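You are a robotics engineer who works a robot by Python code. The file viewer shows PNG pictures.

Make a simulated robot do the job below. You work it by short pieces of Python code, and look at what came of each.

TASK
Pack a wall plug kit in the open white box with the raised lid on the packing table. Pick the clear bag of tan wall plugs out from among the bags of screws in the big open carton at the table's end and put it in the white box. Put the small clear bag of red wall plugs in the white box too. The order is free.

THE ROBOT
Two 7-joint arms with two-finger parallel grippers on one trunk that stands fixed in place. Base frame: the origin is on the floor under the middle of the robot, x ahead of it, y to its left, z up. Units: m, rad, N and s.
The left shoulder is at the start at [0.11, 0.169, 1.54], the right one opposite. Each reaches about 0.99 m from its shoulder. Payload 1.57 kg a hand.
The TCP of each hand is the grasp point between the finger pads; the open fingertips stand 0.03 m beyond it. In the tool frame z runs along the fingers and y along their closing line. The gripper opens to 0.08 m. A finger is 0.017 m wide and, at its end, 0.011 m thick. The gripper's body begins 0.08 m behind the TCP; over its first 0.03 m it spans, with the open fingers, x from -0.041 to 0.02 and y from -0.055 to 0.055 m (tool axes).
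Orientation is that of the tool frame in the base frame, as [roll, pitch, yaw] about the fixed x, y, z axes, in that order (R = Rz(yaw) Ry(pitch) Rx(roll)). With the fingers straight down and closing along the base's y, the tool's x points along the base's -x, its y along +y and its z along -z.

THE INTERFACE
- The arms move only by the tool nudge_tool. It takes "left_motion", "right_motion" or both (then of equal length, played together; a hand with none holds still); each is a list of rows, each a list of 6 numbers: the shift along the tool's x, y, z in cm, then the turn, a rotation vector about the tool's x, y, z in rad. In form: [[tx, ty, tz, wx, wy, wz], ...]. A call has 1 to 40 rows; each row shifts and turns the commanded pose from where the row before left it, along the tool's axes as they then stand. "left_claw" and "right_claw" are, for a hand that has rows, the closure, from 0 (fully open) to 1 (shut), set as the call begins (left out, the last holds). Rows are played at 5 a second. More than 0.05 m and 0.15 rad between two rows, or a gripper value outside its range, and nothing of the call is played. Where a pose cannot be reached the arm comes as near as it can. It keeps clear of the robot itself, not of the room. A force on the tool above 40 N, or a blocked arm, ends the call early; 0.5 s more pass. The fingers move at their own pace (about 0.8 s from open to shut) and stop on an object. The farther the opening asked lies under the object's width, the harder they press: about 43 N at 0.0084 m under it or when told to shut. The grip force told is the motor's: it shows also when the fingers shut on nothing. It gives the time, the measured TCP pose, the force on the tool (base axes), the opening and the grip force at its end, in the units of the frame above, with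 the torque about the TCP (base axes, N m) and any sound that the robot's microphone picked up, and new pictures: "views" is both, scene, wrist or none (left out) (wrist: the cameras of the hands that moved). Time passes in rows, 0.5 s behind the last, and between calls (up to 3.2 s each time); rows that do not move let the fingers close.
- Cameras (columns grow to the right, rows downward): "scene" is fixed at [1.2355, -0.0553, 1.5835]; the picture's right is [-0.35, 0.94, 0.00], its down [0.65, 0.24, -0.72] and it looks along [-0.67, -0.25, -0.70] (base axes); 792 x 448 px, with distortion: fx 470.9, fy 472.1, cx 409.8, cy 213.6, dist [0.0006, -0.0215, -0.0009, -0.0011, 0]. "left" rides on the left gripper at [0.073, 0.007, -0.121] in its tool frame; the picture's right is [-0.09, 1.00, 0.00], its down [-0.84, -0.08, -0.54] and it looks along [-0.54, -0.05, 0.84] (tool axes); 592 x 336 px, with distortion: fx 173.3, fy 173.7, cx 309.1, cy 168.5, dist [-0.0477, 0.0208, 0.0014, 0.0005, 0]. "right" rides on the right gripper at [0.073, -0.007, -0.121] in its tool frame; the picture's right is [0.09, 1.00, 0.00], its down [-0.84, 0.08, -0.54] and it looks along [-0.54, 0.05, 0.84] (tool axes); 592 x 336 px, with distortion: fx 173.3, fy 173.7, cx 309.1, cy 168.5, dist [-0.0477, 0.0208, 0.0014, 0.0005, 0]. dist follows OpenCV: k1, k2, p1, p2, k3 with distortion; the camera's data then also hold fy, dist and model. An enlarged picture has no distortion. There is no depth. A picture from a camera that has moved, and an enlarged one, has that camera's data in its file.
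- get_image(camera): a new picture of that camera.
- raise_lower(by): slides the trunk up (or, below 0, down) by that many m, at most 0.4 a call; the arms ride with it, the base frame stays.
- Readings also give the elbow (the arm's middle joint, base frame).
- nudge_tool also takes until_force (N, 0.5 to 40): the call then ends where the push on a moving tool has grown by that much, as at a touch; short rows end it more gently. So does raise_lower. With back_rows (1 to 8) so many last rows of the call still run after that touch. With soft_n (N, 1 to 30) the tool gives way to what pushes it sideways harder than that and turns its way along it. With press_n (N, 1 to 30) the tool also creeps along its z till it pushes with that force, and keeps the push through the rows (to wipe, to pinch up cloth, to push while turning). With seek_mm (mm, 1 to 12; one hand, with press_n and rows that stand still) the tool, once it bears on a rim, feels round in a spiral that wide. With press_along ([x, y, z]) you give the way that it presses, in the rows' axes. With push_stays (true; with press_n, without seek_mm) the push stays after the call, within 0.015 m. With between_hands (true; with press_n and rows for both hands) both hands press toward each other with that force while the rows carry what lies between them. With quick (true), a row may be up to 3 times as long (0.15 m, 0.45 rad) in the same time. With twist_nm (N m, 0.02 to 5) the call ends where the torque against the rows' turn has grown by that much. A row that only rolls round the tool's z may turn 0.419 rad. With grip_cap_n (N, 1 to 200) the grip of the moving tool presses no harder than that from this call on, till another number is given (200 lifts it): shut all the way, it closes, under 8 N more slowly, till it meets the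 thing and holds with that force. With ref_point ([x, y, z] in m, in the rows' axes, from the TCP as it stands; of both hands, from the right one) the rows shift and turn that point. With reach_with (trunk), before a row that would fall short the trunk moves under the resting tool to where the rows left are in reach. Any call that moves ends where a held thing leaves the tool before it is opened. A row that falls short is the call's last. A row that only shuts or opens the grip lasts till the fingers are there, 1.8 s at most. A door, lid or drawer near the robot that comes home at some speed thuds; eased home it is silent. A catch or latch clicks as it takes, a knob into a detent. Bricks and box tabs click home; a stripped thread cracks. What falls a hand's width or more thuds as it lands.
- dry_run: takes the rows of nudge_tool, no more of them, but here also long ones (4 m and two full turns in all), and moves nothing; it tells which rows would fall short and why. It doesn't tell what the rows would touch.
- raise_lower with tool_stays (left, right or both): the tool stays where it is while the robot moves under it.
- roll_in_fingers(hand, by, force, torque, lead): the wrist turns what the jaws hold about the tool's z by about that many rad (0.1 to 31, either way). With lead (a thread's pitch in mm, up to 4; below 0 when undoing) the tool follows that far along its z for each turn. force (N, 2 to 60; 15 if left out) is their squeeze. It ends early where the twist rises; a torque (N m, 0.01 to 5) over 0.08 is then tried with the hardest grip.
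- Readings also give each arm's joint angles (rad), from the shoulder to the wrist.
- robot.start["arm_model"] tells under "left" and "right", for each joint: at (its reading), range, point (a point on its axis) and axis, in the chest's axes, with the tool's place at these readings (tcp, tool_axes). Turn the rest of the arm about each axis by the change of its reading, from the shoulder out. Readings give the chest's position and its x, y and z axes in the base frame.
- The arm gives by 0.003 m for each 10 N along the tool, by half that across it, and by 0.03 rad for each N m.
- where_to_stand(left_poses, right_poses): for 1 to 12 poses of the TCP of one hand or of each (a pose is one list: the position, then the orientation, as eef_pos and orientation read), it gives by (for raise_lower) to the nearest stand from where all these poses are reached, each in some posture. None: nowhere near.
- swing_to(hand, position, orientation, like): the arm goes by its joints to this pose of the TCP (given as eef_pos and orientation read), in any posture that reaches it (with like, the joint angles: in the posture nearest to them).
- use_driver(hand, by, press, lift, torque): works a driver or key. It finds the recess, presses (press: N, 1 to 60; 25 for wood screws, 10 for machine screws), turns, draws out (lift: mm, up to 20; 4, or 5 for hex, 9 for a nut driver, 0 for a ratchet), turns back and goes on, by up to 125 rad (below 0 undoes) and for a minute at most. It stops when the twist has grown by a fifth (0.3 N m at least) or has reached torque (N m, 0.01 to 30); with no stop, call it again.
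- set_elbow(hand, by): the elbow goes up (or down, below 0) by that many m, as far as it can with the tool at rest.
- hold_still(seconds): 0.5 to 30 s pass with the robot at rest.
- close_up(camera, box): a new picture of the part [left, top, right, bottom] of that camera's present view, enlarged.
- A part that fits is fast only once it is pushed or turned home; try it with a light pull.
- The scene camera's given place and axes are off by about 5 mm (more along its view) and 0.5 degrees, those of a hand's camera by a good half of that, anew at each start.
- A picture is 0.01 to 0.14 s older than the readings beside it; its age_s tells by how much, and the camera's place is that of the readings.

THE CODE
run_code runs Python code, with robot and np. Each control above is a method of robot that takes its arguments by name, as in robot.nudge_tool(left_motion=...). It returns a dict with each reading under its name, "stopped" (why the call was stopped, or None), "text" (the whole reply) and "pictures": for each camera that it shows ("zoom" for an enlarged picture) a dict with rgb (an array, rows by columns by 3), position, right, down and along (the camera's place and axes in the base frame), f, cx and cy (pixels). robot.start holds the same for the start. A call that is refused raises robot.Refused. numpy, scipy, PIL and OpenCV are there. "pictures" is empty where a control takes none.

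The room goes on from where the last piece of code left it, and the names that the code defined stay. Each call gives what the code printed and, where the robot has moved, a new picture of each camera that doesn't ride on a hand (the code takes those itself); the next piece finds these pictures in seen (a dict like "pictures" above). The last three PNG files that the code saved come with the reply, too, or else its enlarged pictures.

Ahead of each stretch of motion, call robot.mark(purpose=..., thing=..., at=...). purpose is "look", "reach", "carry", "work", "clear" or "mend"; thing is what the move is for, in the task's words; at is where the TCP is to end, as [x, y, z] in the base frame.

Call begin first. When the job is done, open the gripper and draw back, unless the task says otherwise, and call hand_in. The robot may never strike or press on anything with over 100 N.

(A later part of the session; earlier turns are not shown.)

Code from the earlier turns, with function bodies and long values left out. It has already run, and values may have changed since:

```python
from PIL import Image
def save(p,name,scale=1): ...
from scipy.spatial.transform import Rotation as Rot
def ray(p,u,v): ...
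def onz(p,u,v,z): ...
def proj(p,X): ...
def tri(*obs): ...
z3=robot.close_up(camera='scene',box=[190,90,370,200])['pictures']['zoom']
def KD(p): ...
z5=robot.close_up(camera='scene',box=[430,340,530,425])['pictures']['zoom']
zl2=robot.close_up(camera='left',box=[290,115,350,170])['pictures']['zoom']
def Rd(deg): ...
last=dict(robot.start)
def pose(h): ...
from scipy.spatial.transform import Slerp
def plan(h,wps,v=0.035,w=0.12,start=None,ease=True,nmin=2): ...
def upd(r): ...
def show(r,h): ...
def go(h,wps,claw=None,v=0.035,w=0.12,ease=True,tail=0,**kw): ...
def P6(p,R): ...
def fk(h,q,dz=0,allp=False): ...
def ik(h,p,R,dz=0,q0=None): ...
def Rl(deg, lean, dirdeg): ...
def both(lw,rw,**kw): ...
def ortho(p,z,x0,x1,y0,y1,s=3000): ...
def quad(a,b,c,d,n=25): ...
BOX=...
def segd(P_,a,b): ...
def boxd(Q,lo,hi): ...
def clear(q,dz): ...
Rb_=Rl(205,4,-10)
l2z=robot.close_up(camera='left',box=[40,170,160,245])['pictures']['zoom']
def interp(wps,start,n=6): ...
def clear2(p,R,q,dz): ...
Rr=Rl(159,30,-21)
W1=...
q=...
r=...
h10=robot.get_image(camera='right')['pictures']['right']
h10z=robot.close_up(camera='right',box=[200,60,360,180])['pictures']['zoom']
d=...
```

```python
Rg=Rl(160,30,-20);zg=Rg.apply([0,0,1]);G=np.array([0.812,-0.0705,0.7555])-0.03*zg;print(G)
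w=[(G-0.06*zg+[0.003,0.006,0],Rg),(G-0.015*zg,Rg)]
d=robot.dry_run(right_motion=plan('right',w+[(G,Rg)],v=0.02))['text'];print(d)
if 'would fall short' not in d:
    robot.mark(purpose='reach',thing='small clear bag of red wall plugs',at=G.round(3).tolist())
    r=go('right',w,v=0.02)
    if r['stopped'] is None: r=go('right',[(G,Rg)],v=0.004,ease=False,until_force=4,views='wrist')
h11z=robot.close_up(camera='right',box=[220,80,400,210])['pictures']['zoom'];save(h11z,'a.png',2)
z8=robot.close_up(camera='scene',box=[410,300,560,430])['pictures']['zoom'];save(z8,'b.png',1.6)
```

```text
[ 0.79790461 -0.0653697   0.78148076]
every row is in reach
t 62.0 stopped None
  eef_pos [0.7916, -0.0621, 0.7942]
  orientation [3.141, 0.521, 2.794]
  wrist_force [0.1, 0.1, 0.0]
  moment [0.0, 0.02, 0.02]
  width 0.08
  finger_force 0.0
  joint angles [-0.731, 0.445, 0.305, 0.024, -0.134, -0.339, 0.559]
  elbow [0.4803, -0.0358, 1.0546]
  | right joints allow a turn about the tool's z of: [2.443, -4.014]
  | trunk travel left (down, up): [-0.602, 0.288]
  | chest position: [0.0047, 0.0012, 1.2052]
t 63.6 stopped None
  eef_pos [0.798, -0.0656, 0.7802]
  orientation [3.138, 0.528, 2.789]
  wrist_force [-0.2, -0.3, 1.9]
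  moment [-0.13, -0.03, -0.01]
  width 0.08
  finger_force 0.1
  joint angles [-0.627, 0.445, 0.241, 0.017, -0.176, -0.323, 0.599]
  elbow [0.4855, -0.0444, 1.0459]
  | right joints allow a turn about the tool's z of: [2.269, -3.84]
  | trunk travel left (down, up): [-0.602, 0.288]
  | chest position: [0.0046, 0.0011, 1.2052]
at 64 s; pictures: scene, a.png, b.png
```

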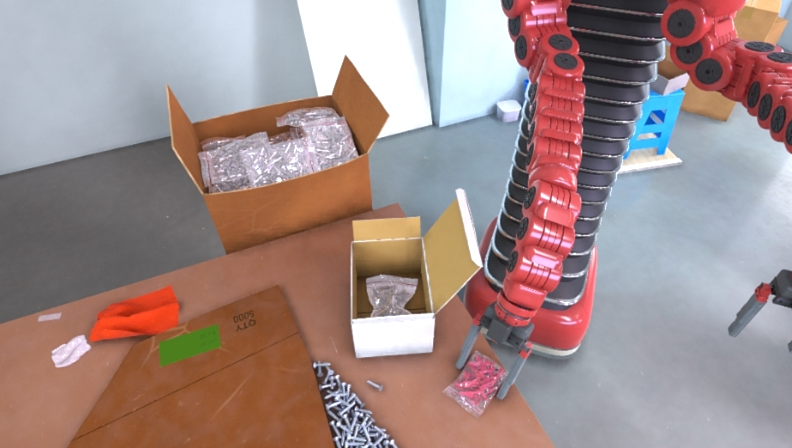

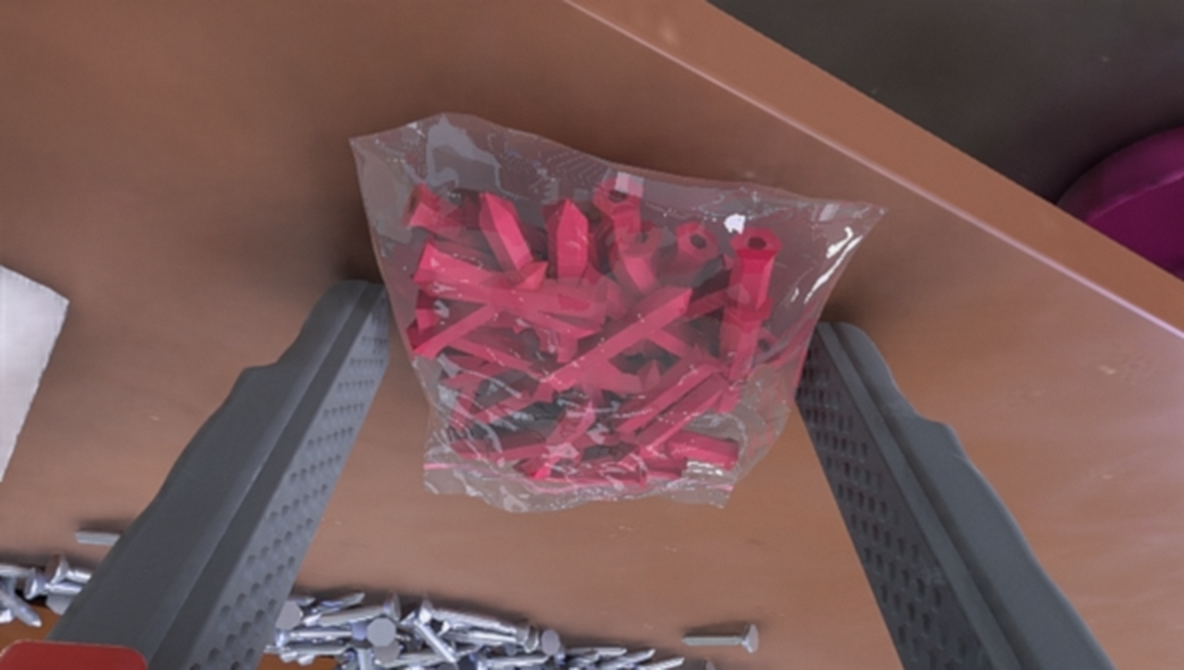

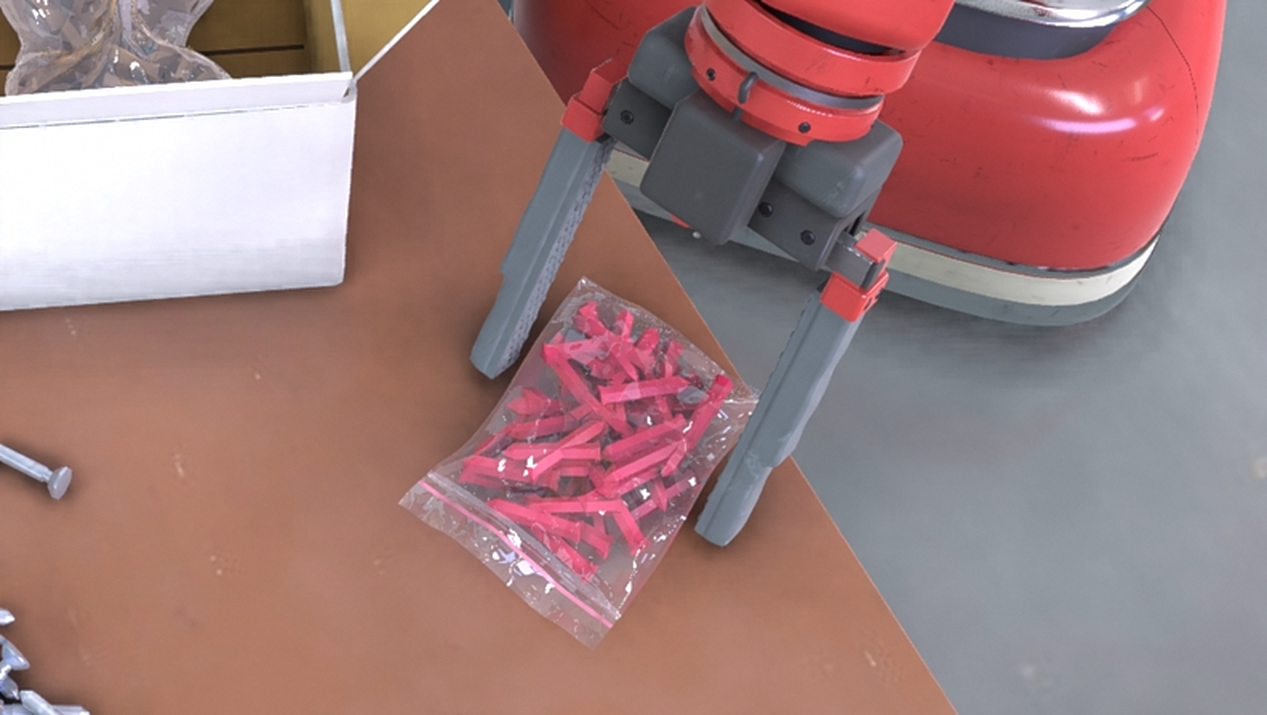

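```python
robot.mark(purpose='reach',thing='small clear bag of red wall plugs',at=G.round(3).tolist())
r=upd(robot.nudge_tool(right_motion=[[0,0,-0.08,0,0,0]]+[[0]*6]*12,right_claw=1,grip_cap_n=25));show(r,'right')
h11z=robot.close_up(camera='right',box=[220,80,400,210])['pictures']['zoom'];save(h11z,'a.png',2)
z8=robot.close_up(camera='scene',box=[410,300,560,430])['pictures']['zoom'];save(z8,'b.png',1.6)
```

```text
t 69.4 stopped None
  eef_pos [0.7963, -0.0648, 0.7825]
  orientation [3.139, 0.523, 2.79]
  wrist_force [0.7, 0.4, 0.5]
  moment [0.0, -0.02, 0.01]
  width 0.0057
  finger_force 24.7
  joint angles [-0.618, 0.447, 0.234, 0.017, -0.183, -0.326, 0.604]
  elbow [0.4884, -0.0441, 1.0497]
  | right joints allow a turn about the tool's z of: [2.269, -3.84]
  | trunk travel left (down, up): [-0.602, 0.288]
  | chest position: [0.0046, 0.0012, 1.2052]
at 70 s; pictures: scene, a.png, b.png
```

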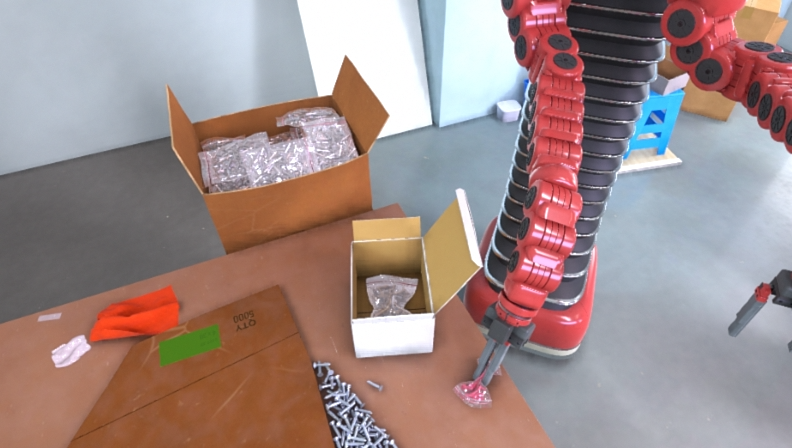

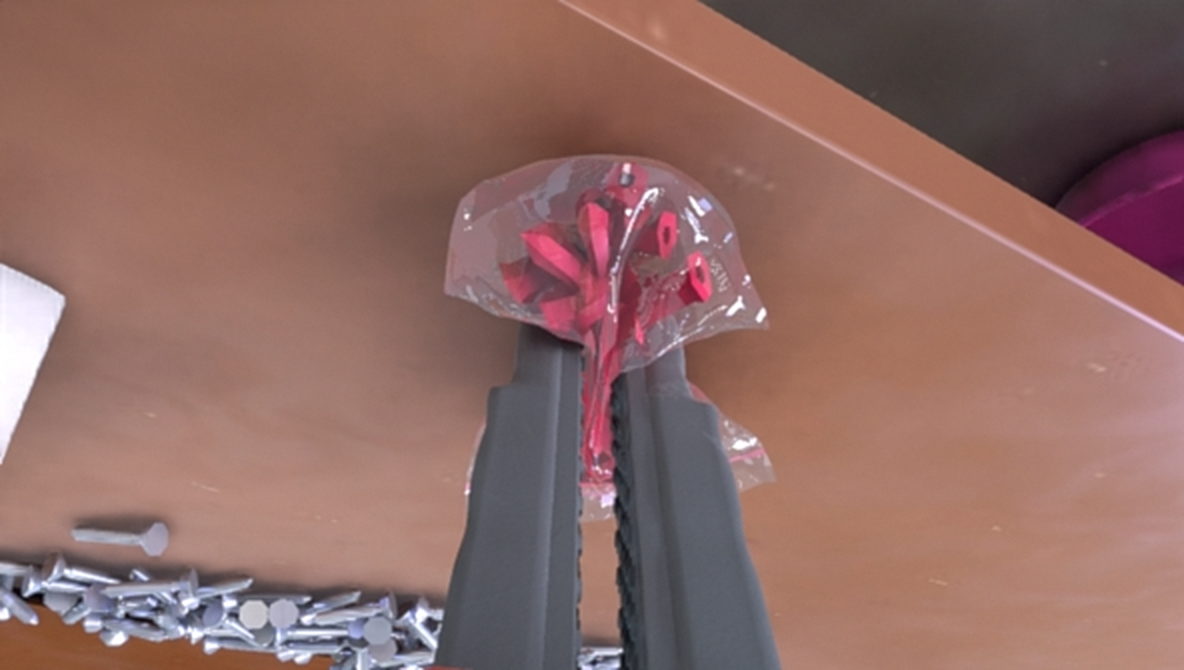

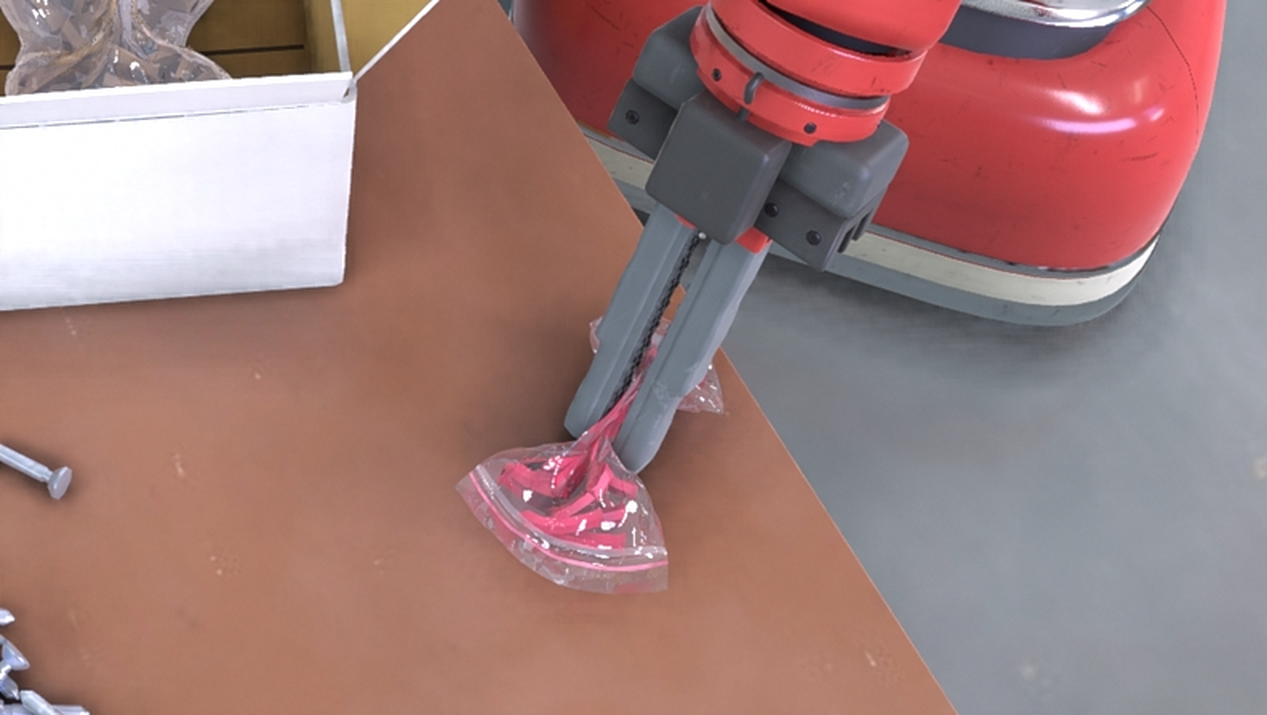

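```python
w=[([0.789,-0.056,0.82],Rg),([0.785,-0.015,0.885],Rg)]
q=last['right_joint angles']
for dd in (0,0.04,0.08,0.12,0.17):
    q,c=clear2(np.array(w[-1][0])+[0,0,dd],Rg,q,-0.25+dd);print(c)
d=robot.dry_run(right_motion=plan('right',w,v=0.025))['text'];print(d)
if 'would fall short' not in d:
    robot.mark(purpose='carry',thing='small clear bag of red wall plugs',at=[0.785,-0.015,1.055])
    r=go('right',w,v=0.025)
    if r['stopped'] is None and r['right_width']>0.003:
        r=upd(robot.raise_lower(by=0.17));show(r,'right')
Rb2=Rl(205,6,0)
W2=[([0.775,-0.05,1.11],Rl(167,28,-17)),([0.755,-0.15,1.125],Rl(182,20,-10)),([0.735,-0.255,1.10],Rl(199,11,-5)),([0.723,-0.284,1.02],Rb2)]
q=last['right_joint angles']
for p_,R_ in interp(W2,pose('right'),3):
    q,c=clear2(p_,R_,q,-0.08);print(p_.round(3),c)
print(robot.dry_run(right_motion=plan('right',W2,v=0.035))['text'])
h12=robot.get_image(camera='right')['pictures']['right'];save(h12,'a.png',2)
z8=robot.close_up(camera='scene',box=[440,140,640,310])['pictures']['zoom'];save(z8,'b.png',1.6)
```

```text
(0.0, 'arm', 0.071, 'body', 0.048, 'cam', 0.114, 'fing', 0.067, 'bag', 0.084)
(0.0, 'arm', 0.074, 'body', 0.047, 'cam', 0.108, 'fing', 0.053, 'bag', 0.071)
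(0.0, 'arm', 0.09, 'body', 0.062, 'cam', 0.116, 'fing', 0.048, 'bag', 0.06)
(0.0, 'arm', 0.115, 'body', 0.089, 'cam', 0.136, 'fing', 0.048, 'bag', 0.058)
(0.0, 'arm', 0.154, 'body', 0.129, 'cam', 0.172, 'fing', 0.055, 'bag', 0.058)
every row is in reach
t 74.8 stopped None
  eef_pos [0.7846, -0.0139, 0.8834]
  orientation [3.139, 0.523, 2.79]
  wrist_force [-0.6, 0.6, 0.2]
  moment [0.01, 0.0, 0.01]
  width 0.0055
  finger_force 23.8
  joint angles [-0.848, 0.468, 0.335, 0.084, -0.168, -0.44, 0.56]
  elbow [0.4695, -0.0046, 1.0976]
  | right joints allow a turn about the tool's z of: [2.443, -3.665]
  | trunk travel left (down, up): [-0.602, 0.288]
  | chest position: [0.0031, 0.002, 1.2013]
t 78.0 stopped None
  eef_pos [0.7853, -0.0137, 1.0542]
  orientation [3.141, 0.523, 2.79]
  wrist_force [0.2, 0.7, -0.4]
  moment [0.0, -0.01, -0.04]
  width 0.0056
  finger_force 24.9
  joint angles [-0.848, 0.464, 0.337, 0.089, -0.159, -0.443, 0.56]
  elbow [0.4709, -0.0037, 1.2655]
  | trunk travel left (down, up): [-0.772, 0.118]
  | chest position: [0.0045, 0.0021, 1.3709]
[ 0.782 -0.026  1.073] (0.0, 'arm', 0.163, 'body', 0.139, 'cam', 0.179, 'fing', 0.058, 'bag', 0.046)
[ 0.778 -0.038  1.091] (0.0, 'arm', 0.174, 'body', 0.151, 'cam', 0.186, 'fing', 0.067, 'bag', 0.035)
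[ 0.775 -0.05   1.11 ] (0.0, 'arm', 0.186, 'body', 0.166, 'cam', 0.193, 'fing', 0.078, 'bag', 0.036)
[ 0.768 -0.083  1.115] (0.0, 'arm', 0.182, 'body', 0.169, 'cam', 0.184, 'fing', 0.079, 'bag', 0.029)
[ 0.762 -0.117  1.12 ] (0.0, 'arm', 0.184, 'body', 0.175, 'cam', 0.184, 'fing', 0.082, 'bag', 0.034)
[ 0.755 -0.15   1.125] (0.0, 'arm', 0.191, 'body', 0.18, 'cam', 0.192, 'fing', 0.083, 'bag', 0.039)
[ 0.748 -0.185  1.117] (0.0, 'arm', 0.189, 'body', 0.172, 'cam', 0.188, 'fing', 0.071, 'bag', 0.033)
[ 0.742 -0.22   1.108] (0.0, 'arm', 0.192, 'body', 0.167, 'cam', 0.191, 'fing', 0.072, 'bag', 0.047)
[ 0.735 -0.255  1.1  ] (0.0, 'arm', 0.199, 'body', 0.169, 'cam', 0.202, 'fing', 0.084, 'bag', 0.074)
[ 0.731 -0.265  1.073] (0.0, 'arm', 0.181, 'body', 0.149, 'cam', 0.186, 'fing', 0.075, 'bag', 0.077)
[ 0.727 -0.274  1.047] (0.0, 'arm', 0.165, 'body', 0.131, 'cam', 0.173, 'fing', 0.075, 'bag', 0.074)
[ 0.723 -0.284  1.02 ] (0.0, 'arm', 0.151, 'body', 0.116, 'cam', 0.162, 'fing', 0.075, 'bag', 0.068)
every row is in reach
at 78 s; pictures: scene, a.png, b.png
```

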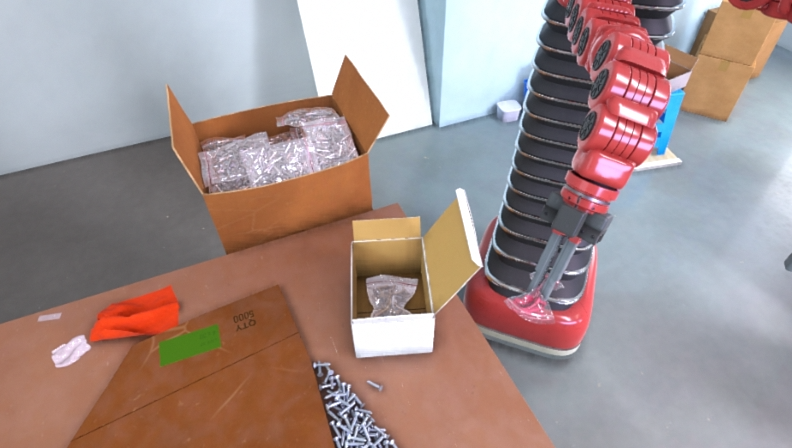

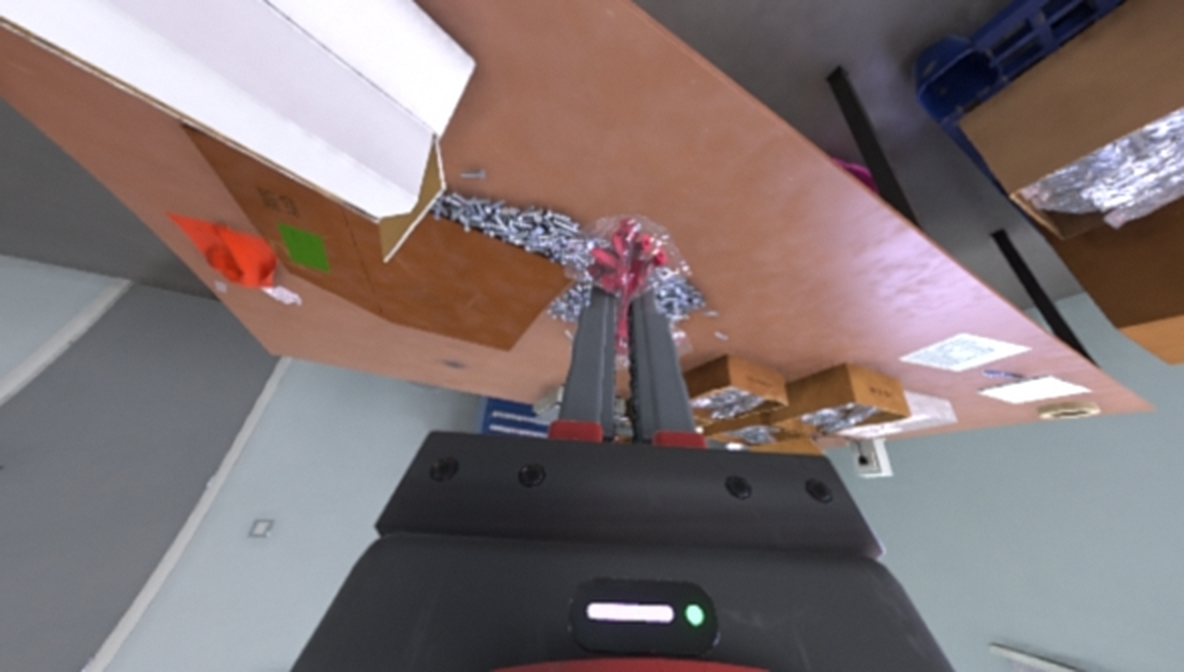

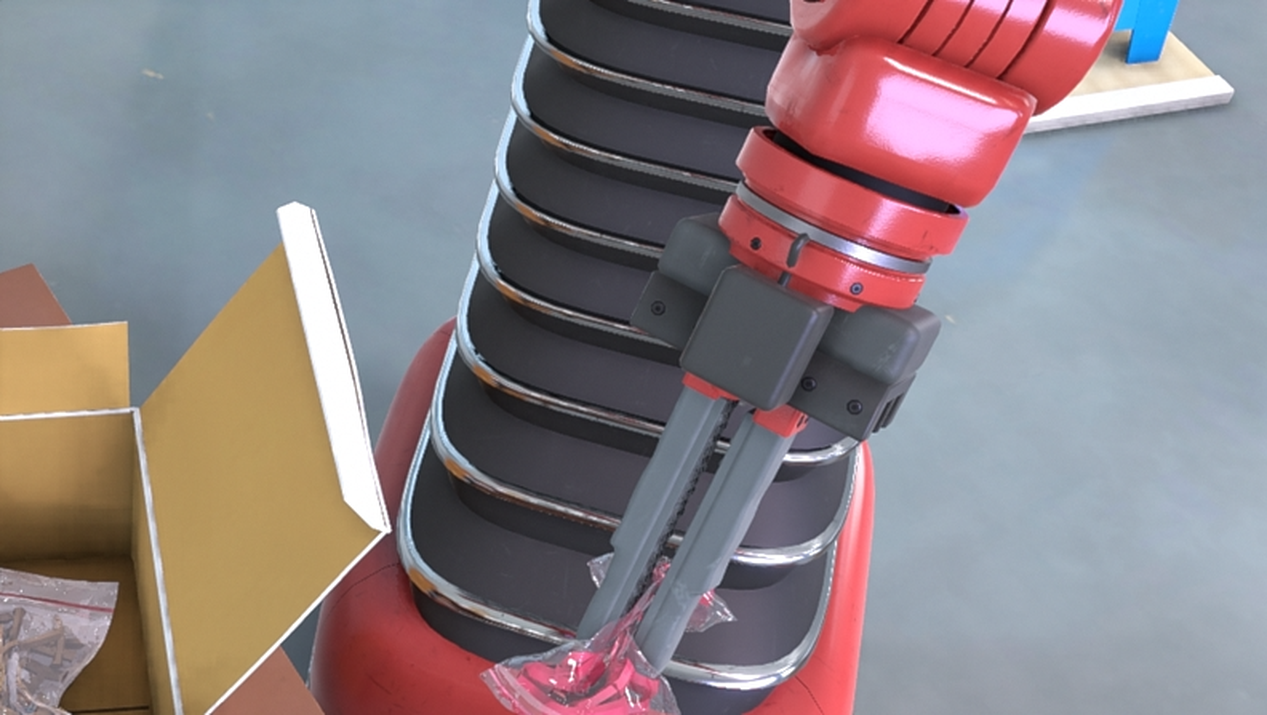

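```python
robot.mark(purpose='carry',thing='small clear bag of red wall plugs',at=[0.723,-0.284,0.838])
r=go('right',W2,v=0.035,views='wrist')
p,R=pose('right');q,c=clear2(np.r_[p[:2],0.838],R,r['right_joint angles'],-0.262);print(c)
if r['stopped'] is None and np.linalg.norm(p-W2[-1][0])<0.006 and r['right_width']>0.003:
    r=upd(robot.raise_lower(by=round(0.838-p[2],3)));show(r,'right')
h13=robot.get_image(camera='right')['pictures']['right'];save(h13,'a.png',2)
z8=robot.close_up(camera='scene',box=[335,205,465,365])['pictures']['zoom'];save(z8,'b.png',1.5)
```

```text
t 81.2 stopped None
  eef_pos [0.723, -0.285, 1.0186]
  orientation [-3.095, 0.098, -2.703]
  wrist_force [0.4, 0.0, -0.2]
  moment [-0.01, -0.01, -0.04]
  width 0.0055
  finger_force 23.6
  joint angles [-0.298, 0.517, 0.339, 0.023, 0.054, -0.513, -0.812]
  elbow [0.5114, -0.2153, 1.2995]
  | right joints allow a turn about the tool's z of: [3.665, -2.269]
  | trunk travel left (down, up): [-0.772, 0.118]
  | chest position: [0.0046, 0.0002, 1.3752]
(0.0, 'arm', 0.064, 'body', 0.031, 'cam', 0.025, 'fing', 0.015, 'bag', 0.023)
t 83.8 stopped None
  eef_pos [0.724, -0.2853, 0.839]
  orientation [-3.095, 0.1, -2.705]
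  wrist_force [0.0, 0.6, -1.4]
  moment [0.03, 0.01, -0.01]
  width 0.0056
  finger_force 24.9
  joint angles [-0.304, 0.525, 0.34, 0.014, 0.038, -0.51, -0.813]
  elbow [0.5147, -0.2163, 1.119]
  | trunk travel left (down, up): [-0.591, 0.299]
  | chest position: [0.0038, 0.0012, 1.1891]
at 85 s; pictures: scene, a.png, b.png
```

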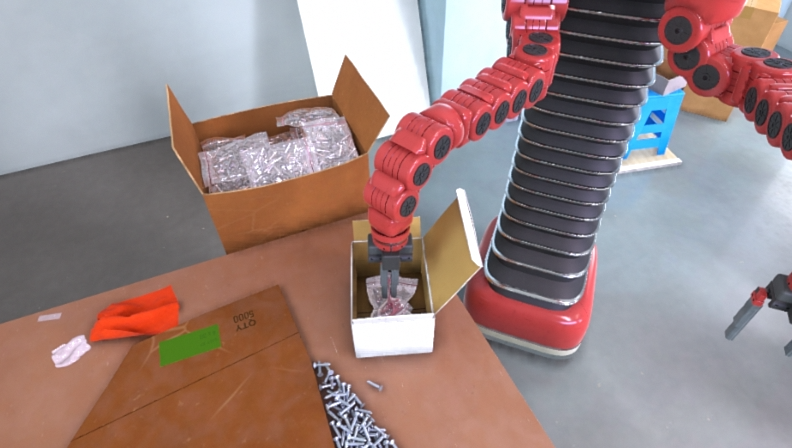

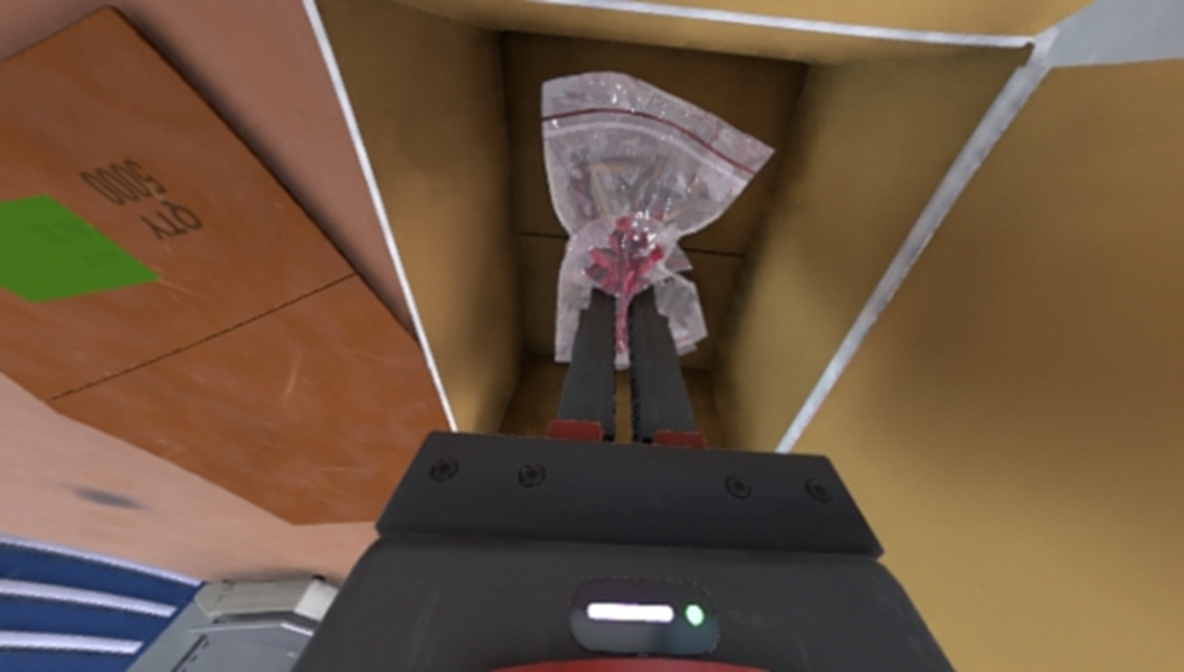

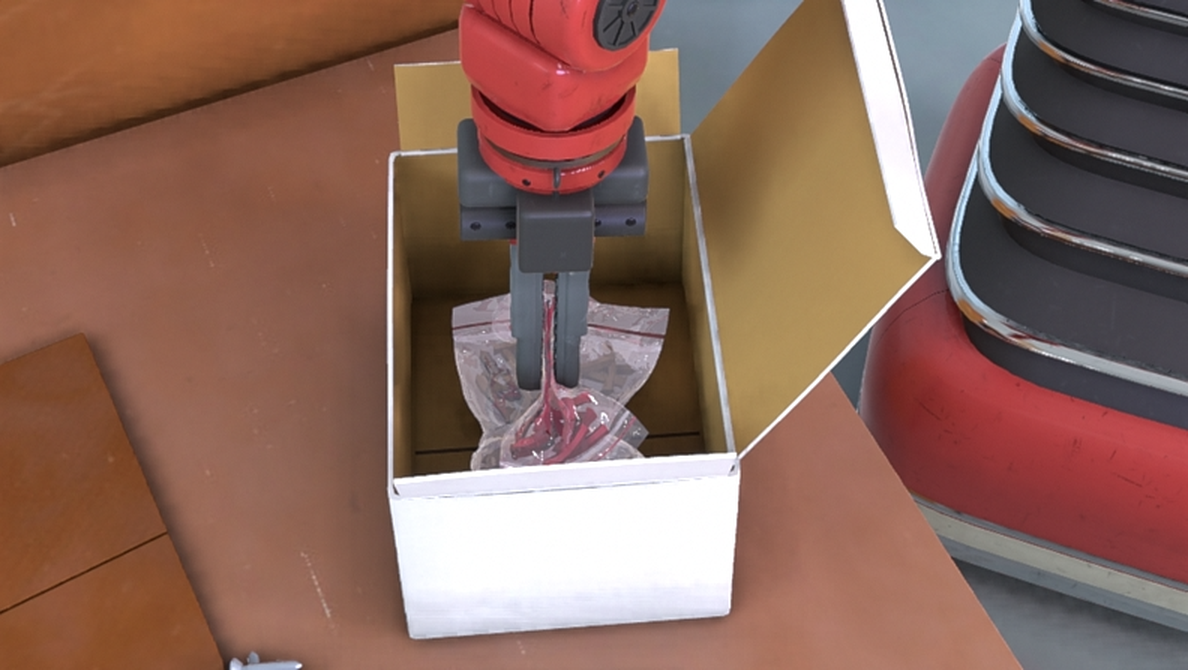

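```python
robot.mark(purpose='clear',thing='small clear bag of red wall plugs',at=[0.724,-0.285,1.09])
r=upd(robot.nudge_tool(right_motion=[[0]*6]*4,right_claw=0));show(r,'right')
if r['right_width']>0.07:
    r=upd(robot.raise_lower(by=0.25));show(r,'right')
h14=robot.close_up(camera='right',box=[220,20,420,190])['pictures']['zoom'];save(h14,'a.png',2)
z8=robot.close_up(camera='scene',box=[335,205,465,365])['pictures']['zoom'];save(z8,'b.png',1.5)
z11=robot.close_up(camera='scene',box=[190,90,370,200])['pictures']['zoom']
Image.fromarray(np.vstack([z3['rgb'],z11['rgb']])).save('c.png')
```

```text
t 86.6 stopped None
  eef_pos [0.7226, -0.2852, 0.8376]
  orientation [-3.096, 0.095, -2.704]
  wrist_force [-0.1, 0.5, 0.2]
  moment [0.0, 0.02, 0.01]
  width 0.08
  finger_force 0.1
  joint angles [-0.288, 0.525, 0.33, 0.014, 0.037, -0.51, -0.808]
  elbow [0.5115, -0.2157, 1.1174]
  | right joints allow a turn about the tool's z of: [3.665, -2.269]
  | trunk travel left (down, up): [-0.591, 0.299]
  | chest position: [0.004, 0.0013, 1.1891]
t 90.5 stopped None
  eef_pos [0.7237, -0.2858, 1.0874]
  orientation [-3.096, 0.095, -2.704]
  wrist_force [0.1, 1.0, 0.9]
  moment [-0.01, 0.0, 0.0]
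  width 0.08
  finger_force 0.1
  joint angles [-0.305, 0.527, 0.342, 0.012, 0.033, -0.51, -0.815]
  elbow [0.5099, -0.2148, 1.3697]
  | trunk travel left (down, up): [-0.841, 0.049]
  | chest position: [0.0063, 0.0014, 1.4399]
at 91 s; pictures: scene, a.png, b.png, c.png
```

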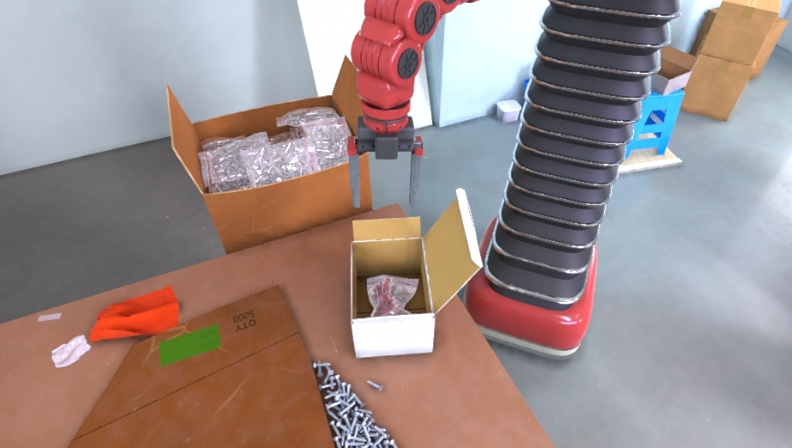

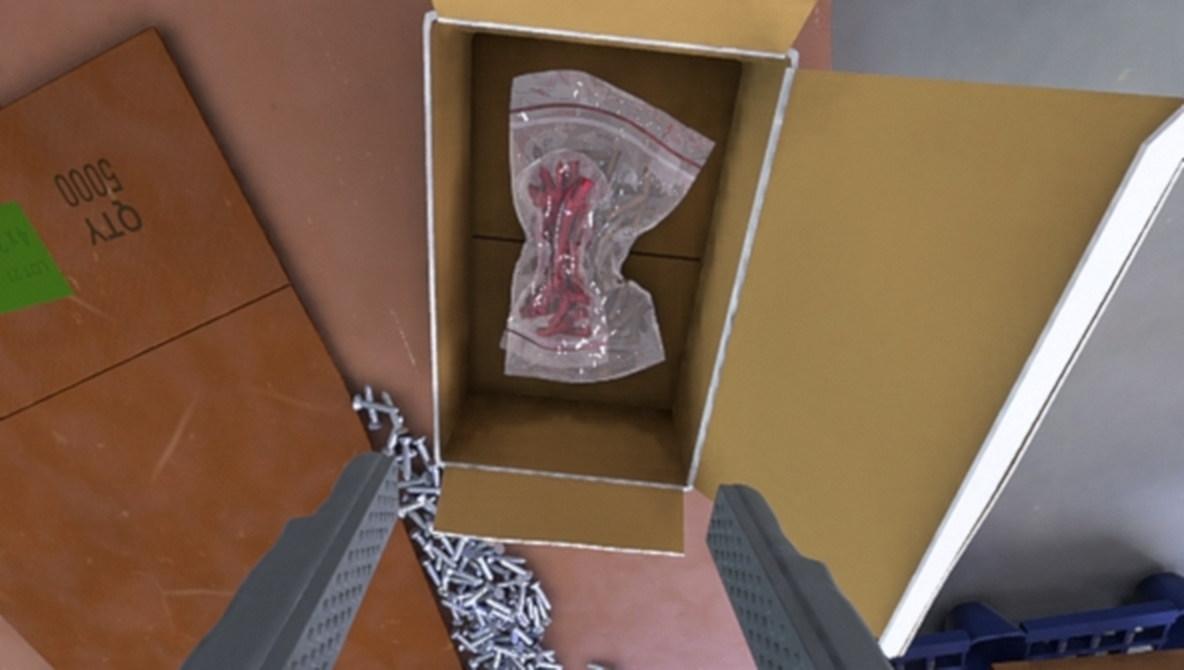

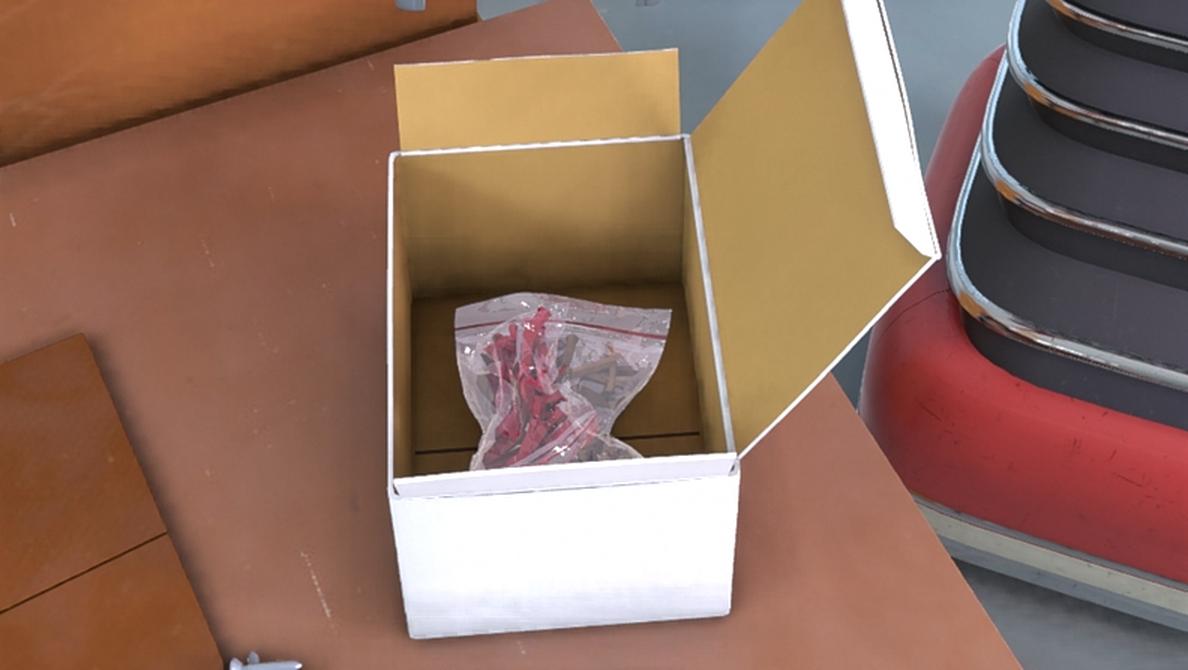

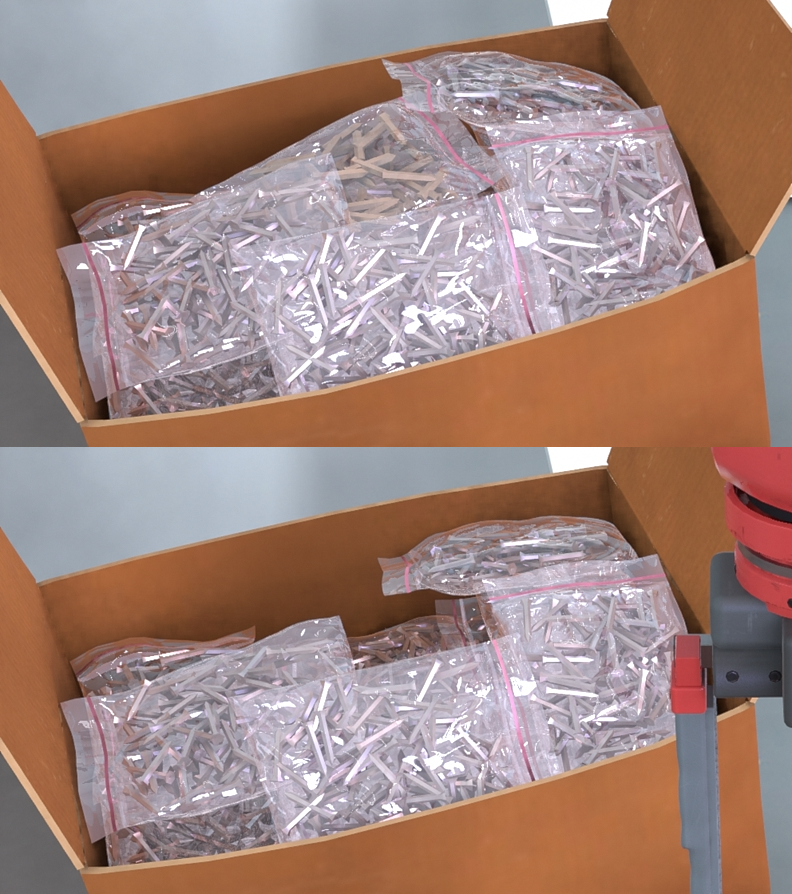

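Request:
hand_in()

```text
Handed in.
```

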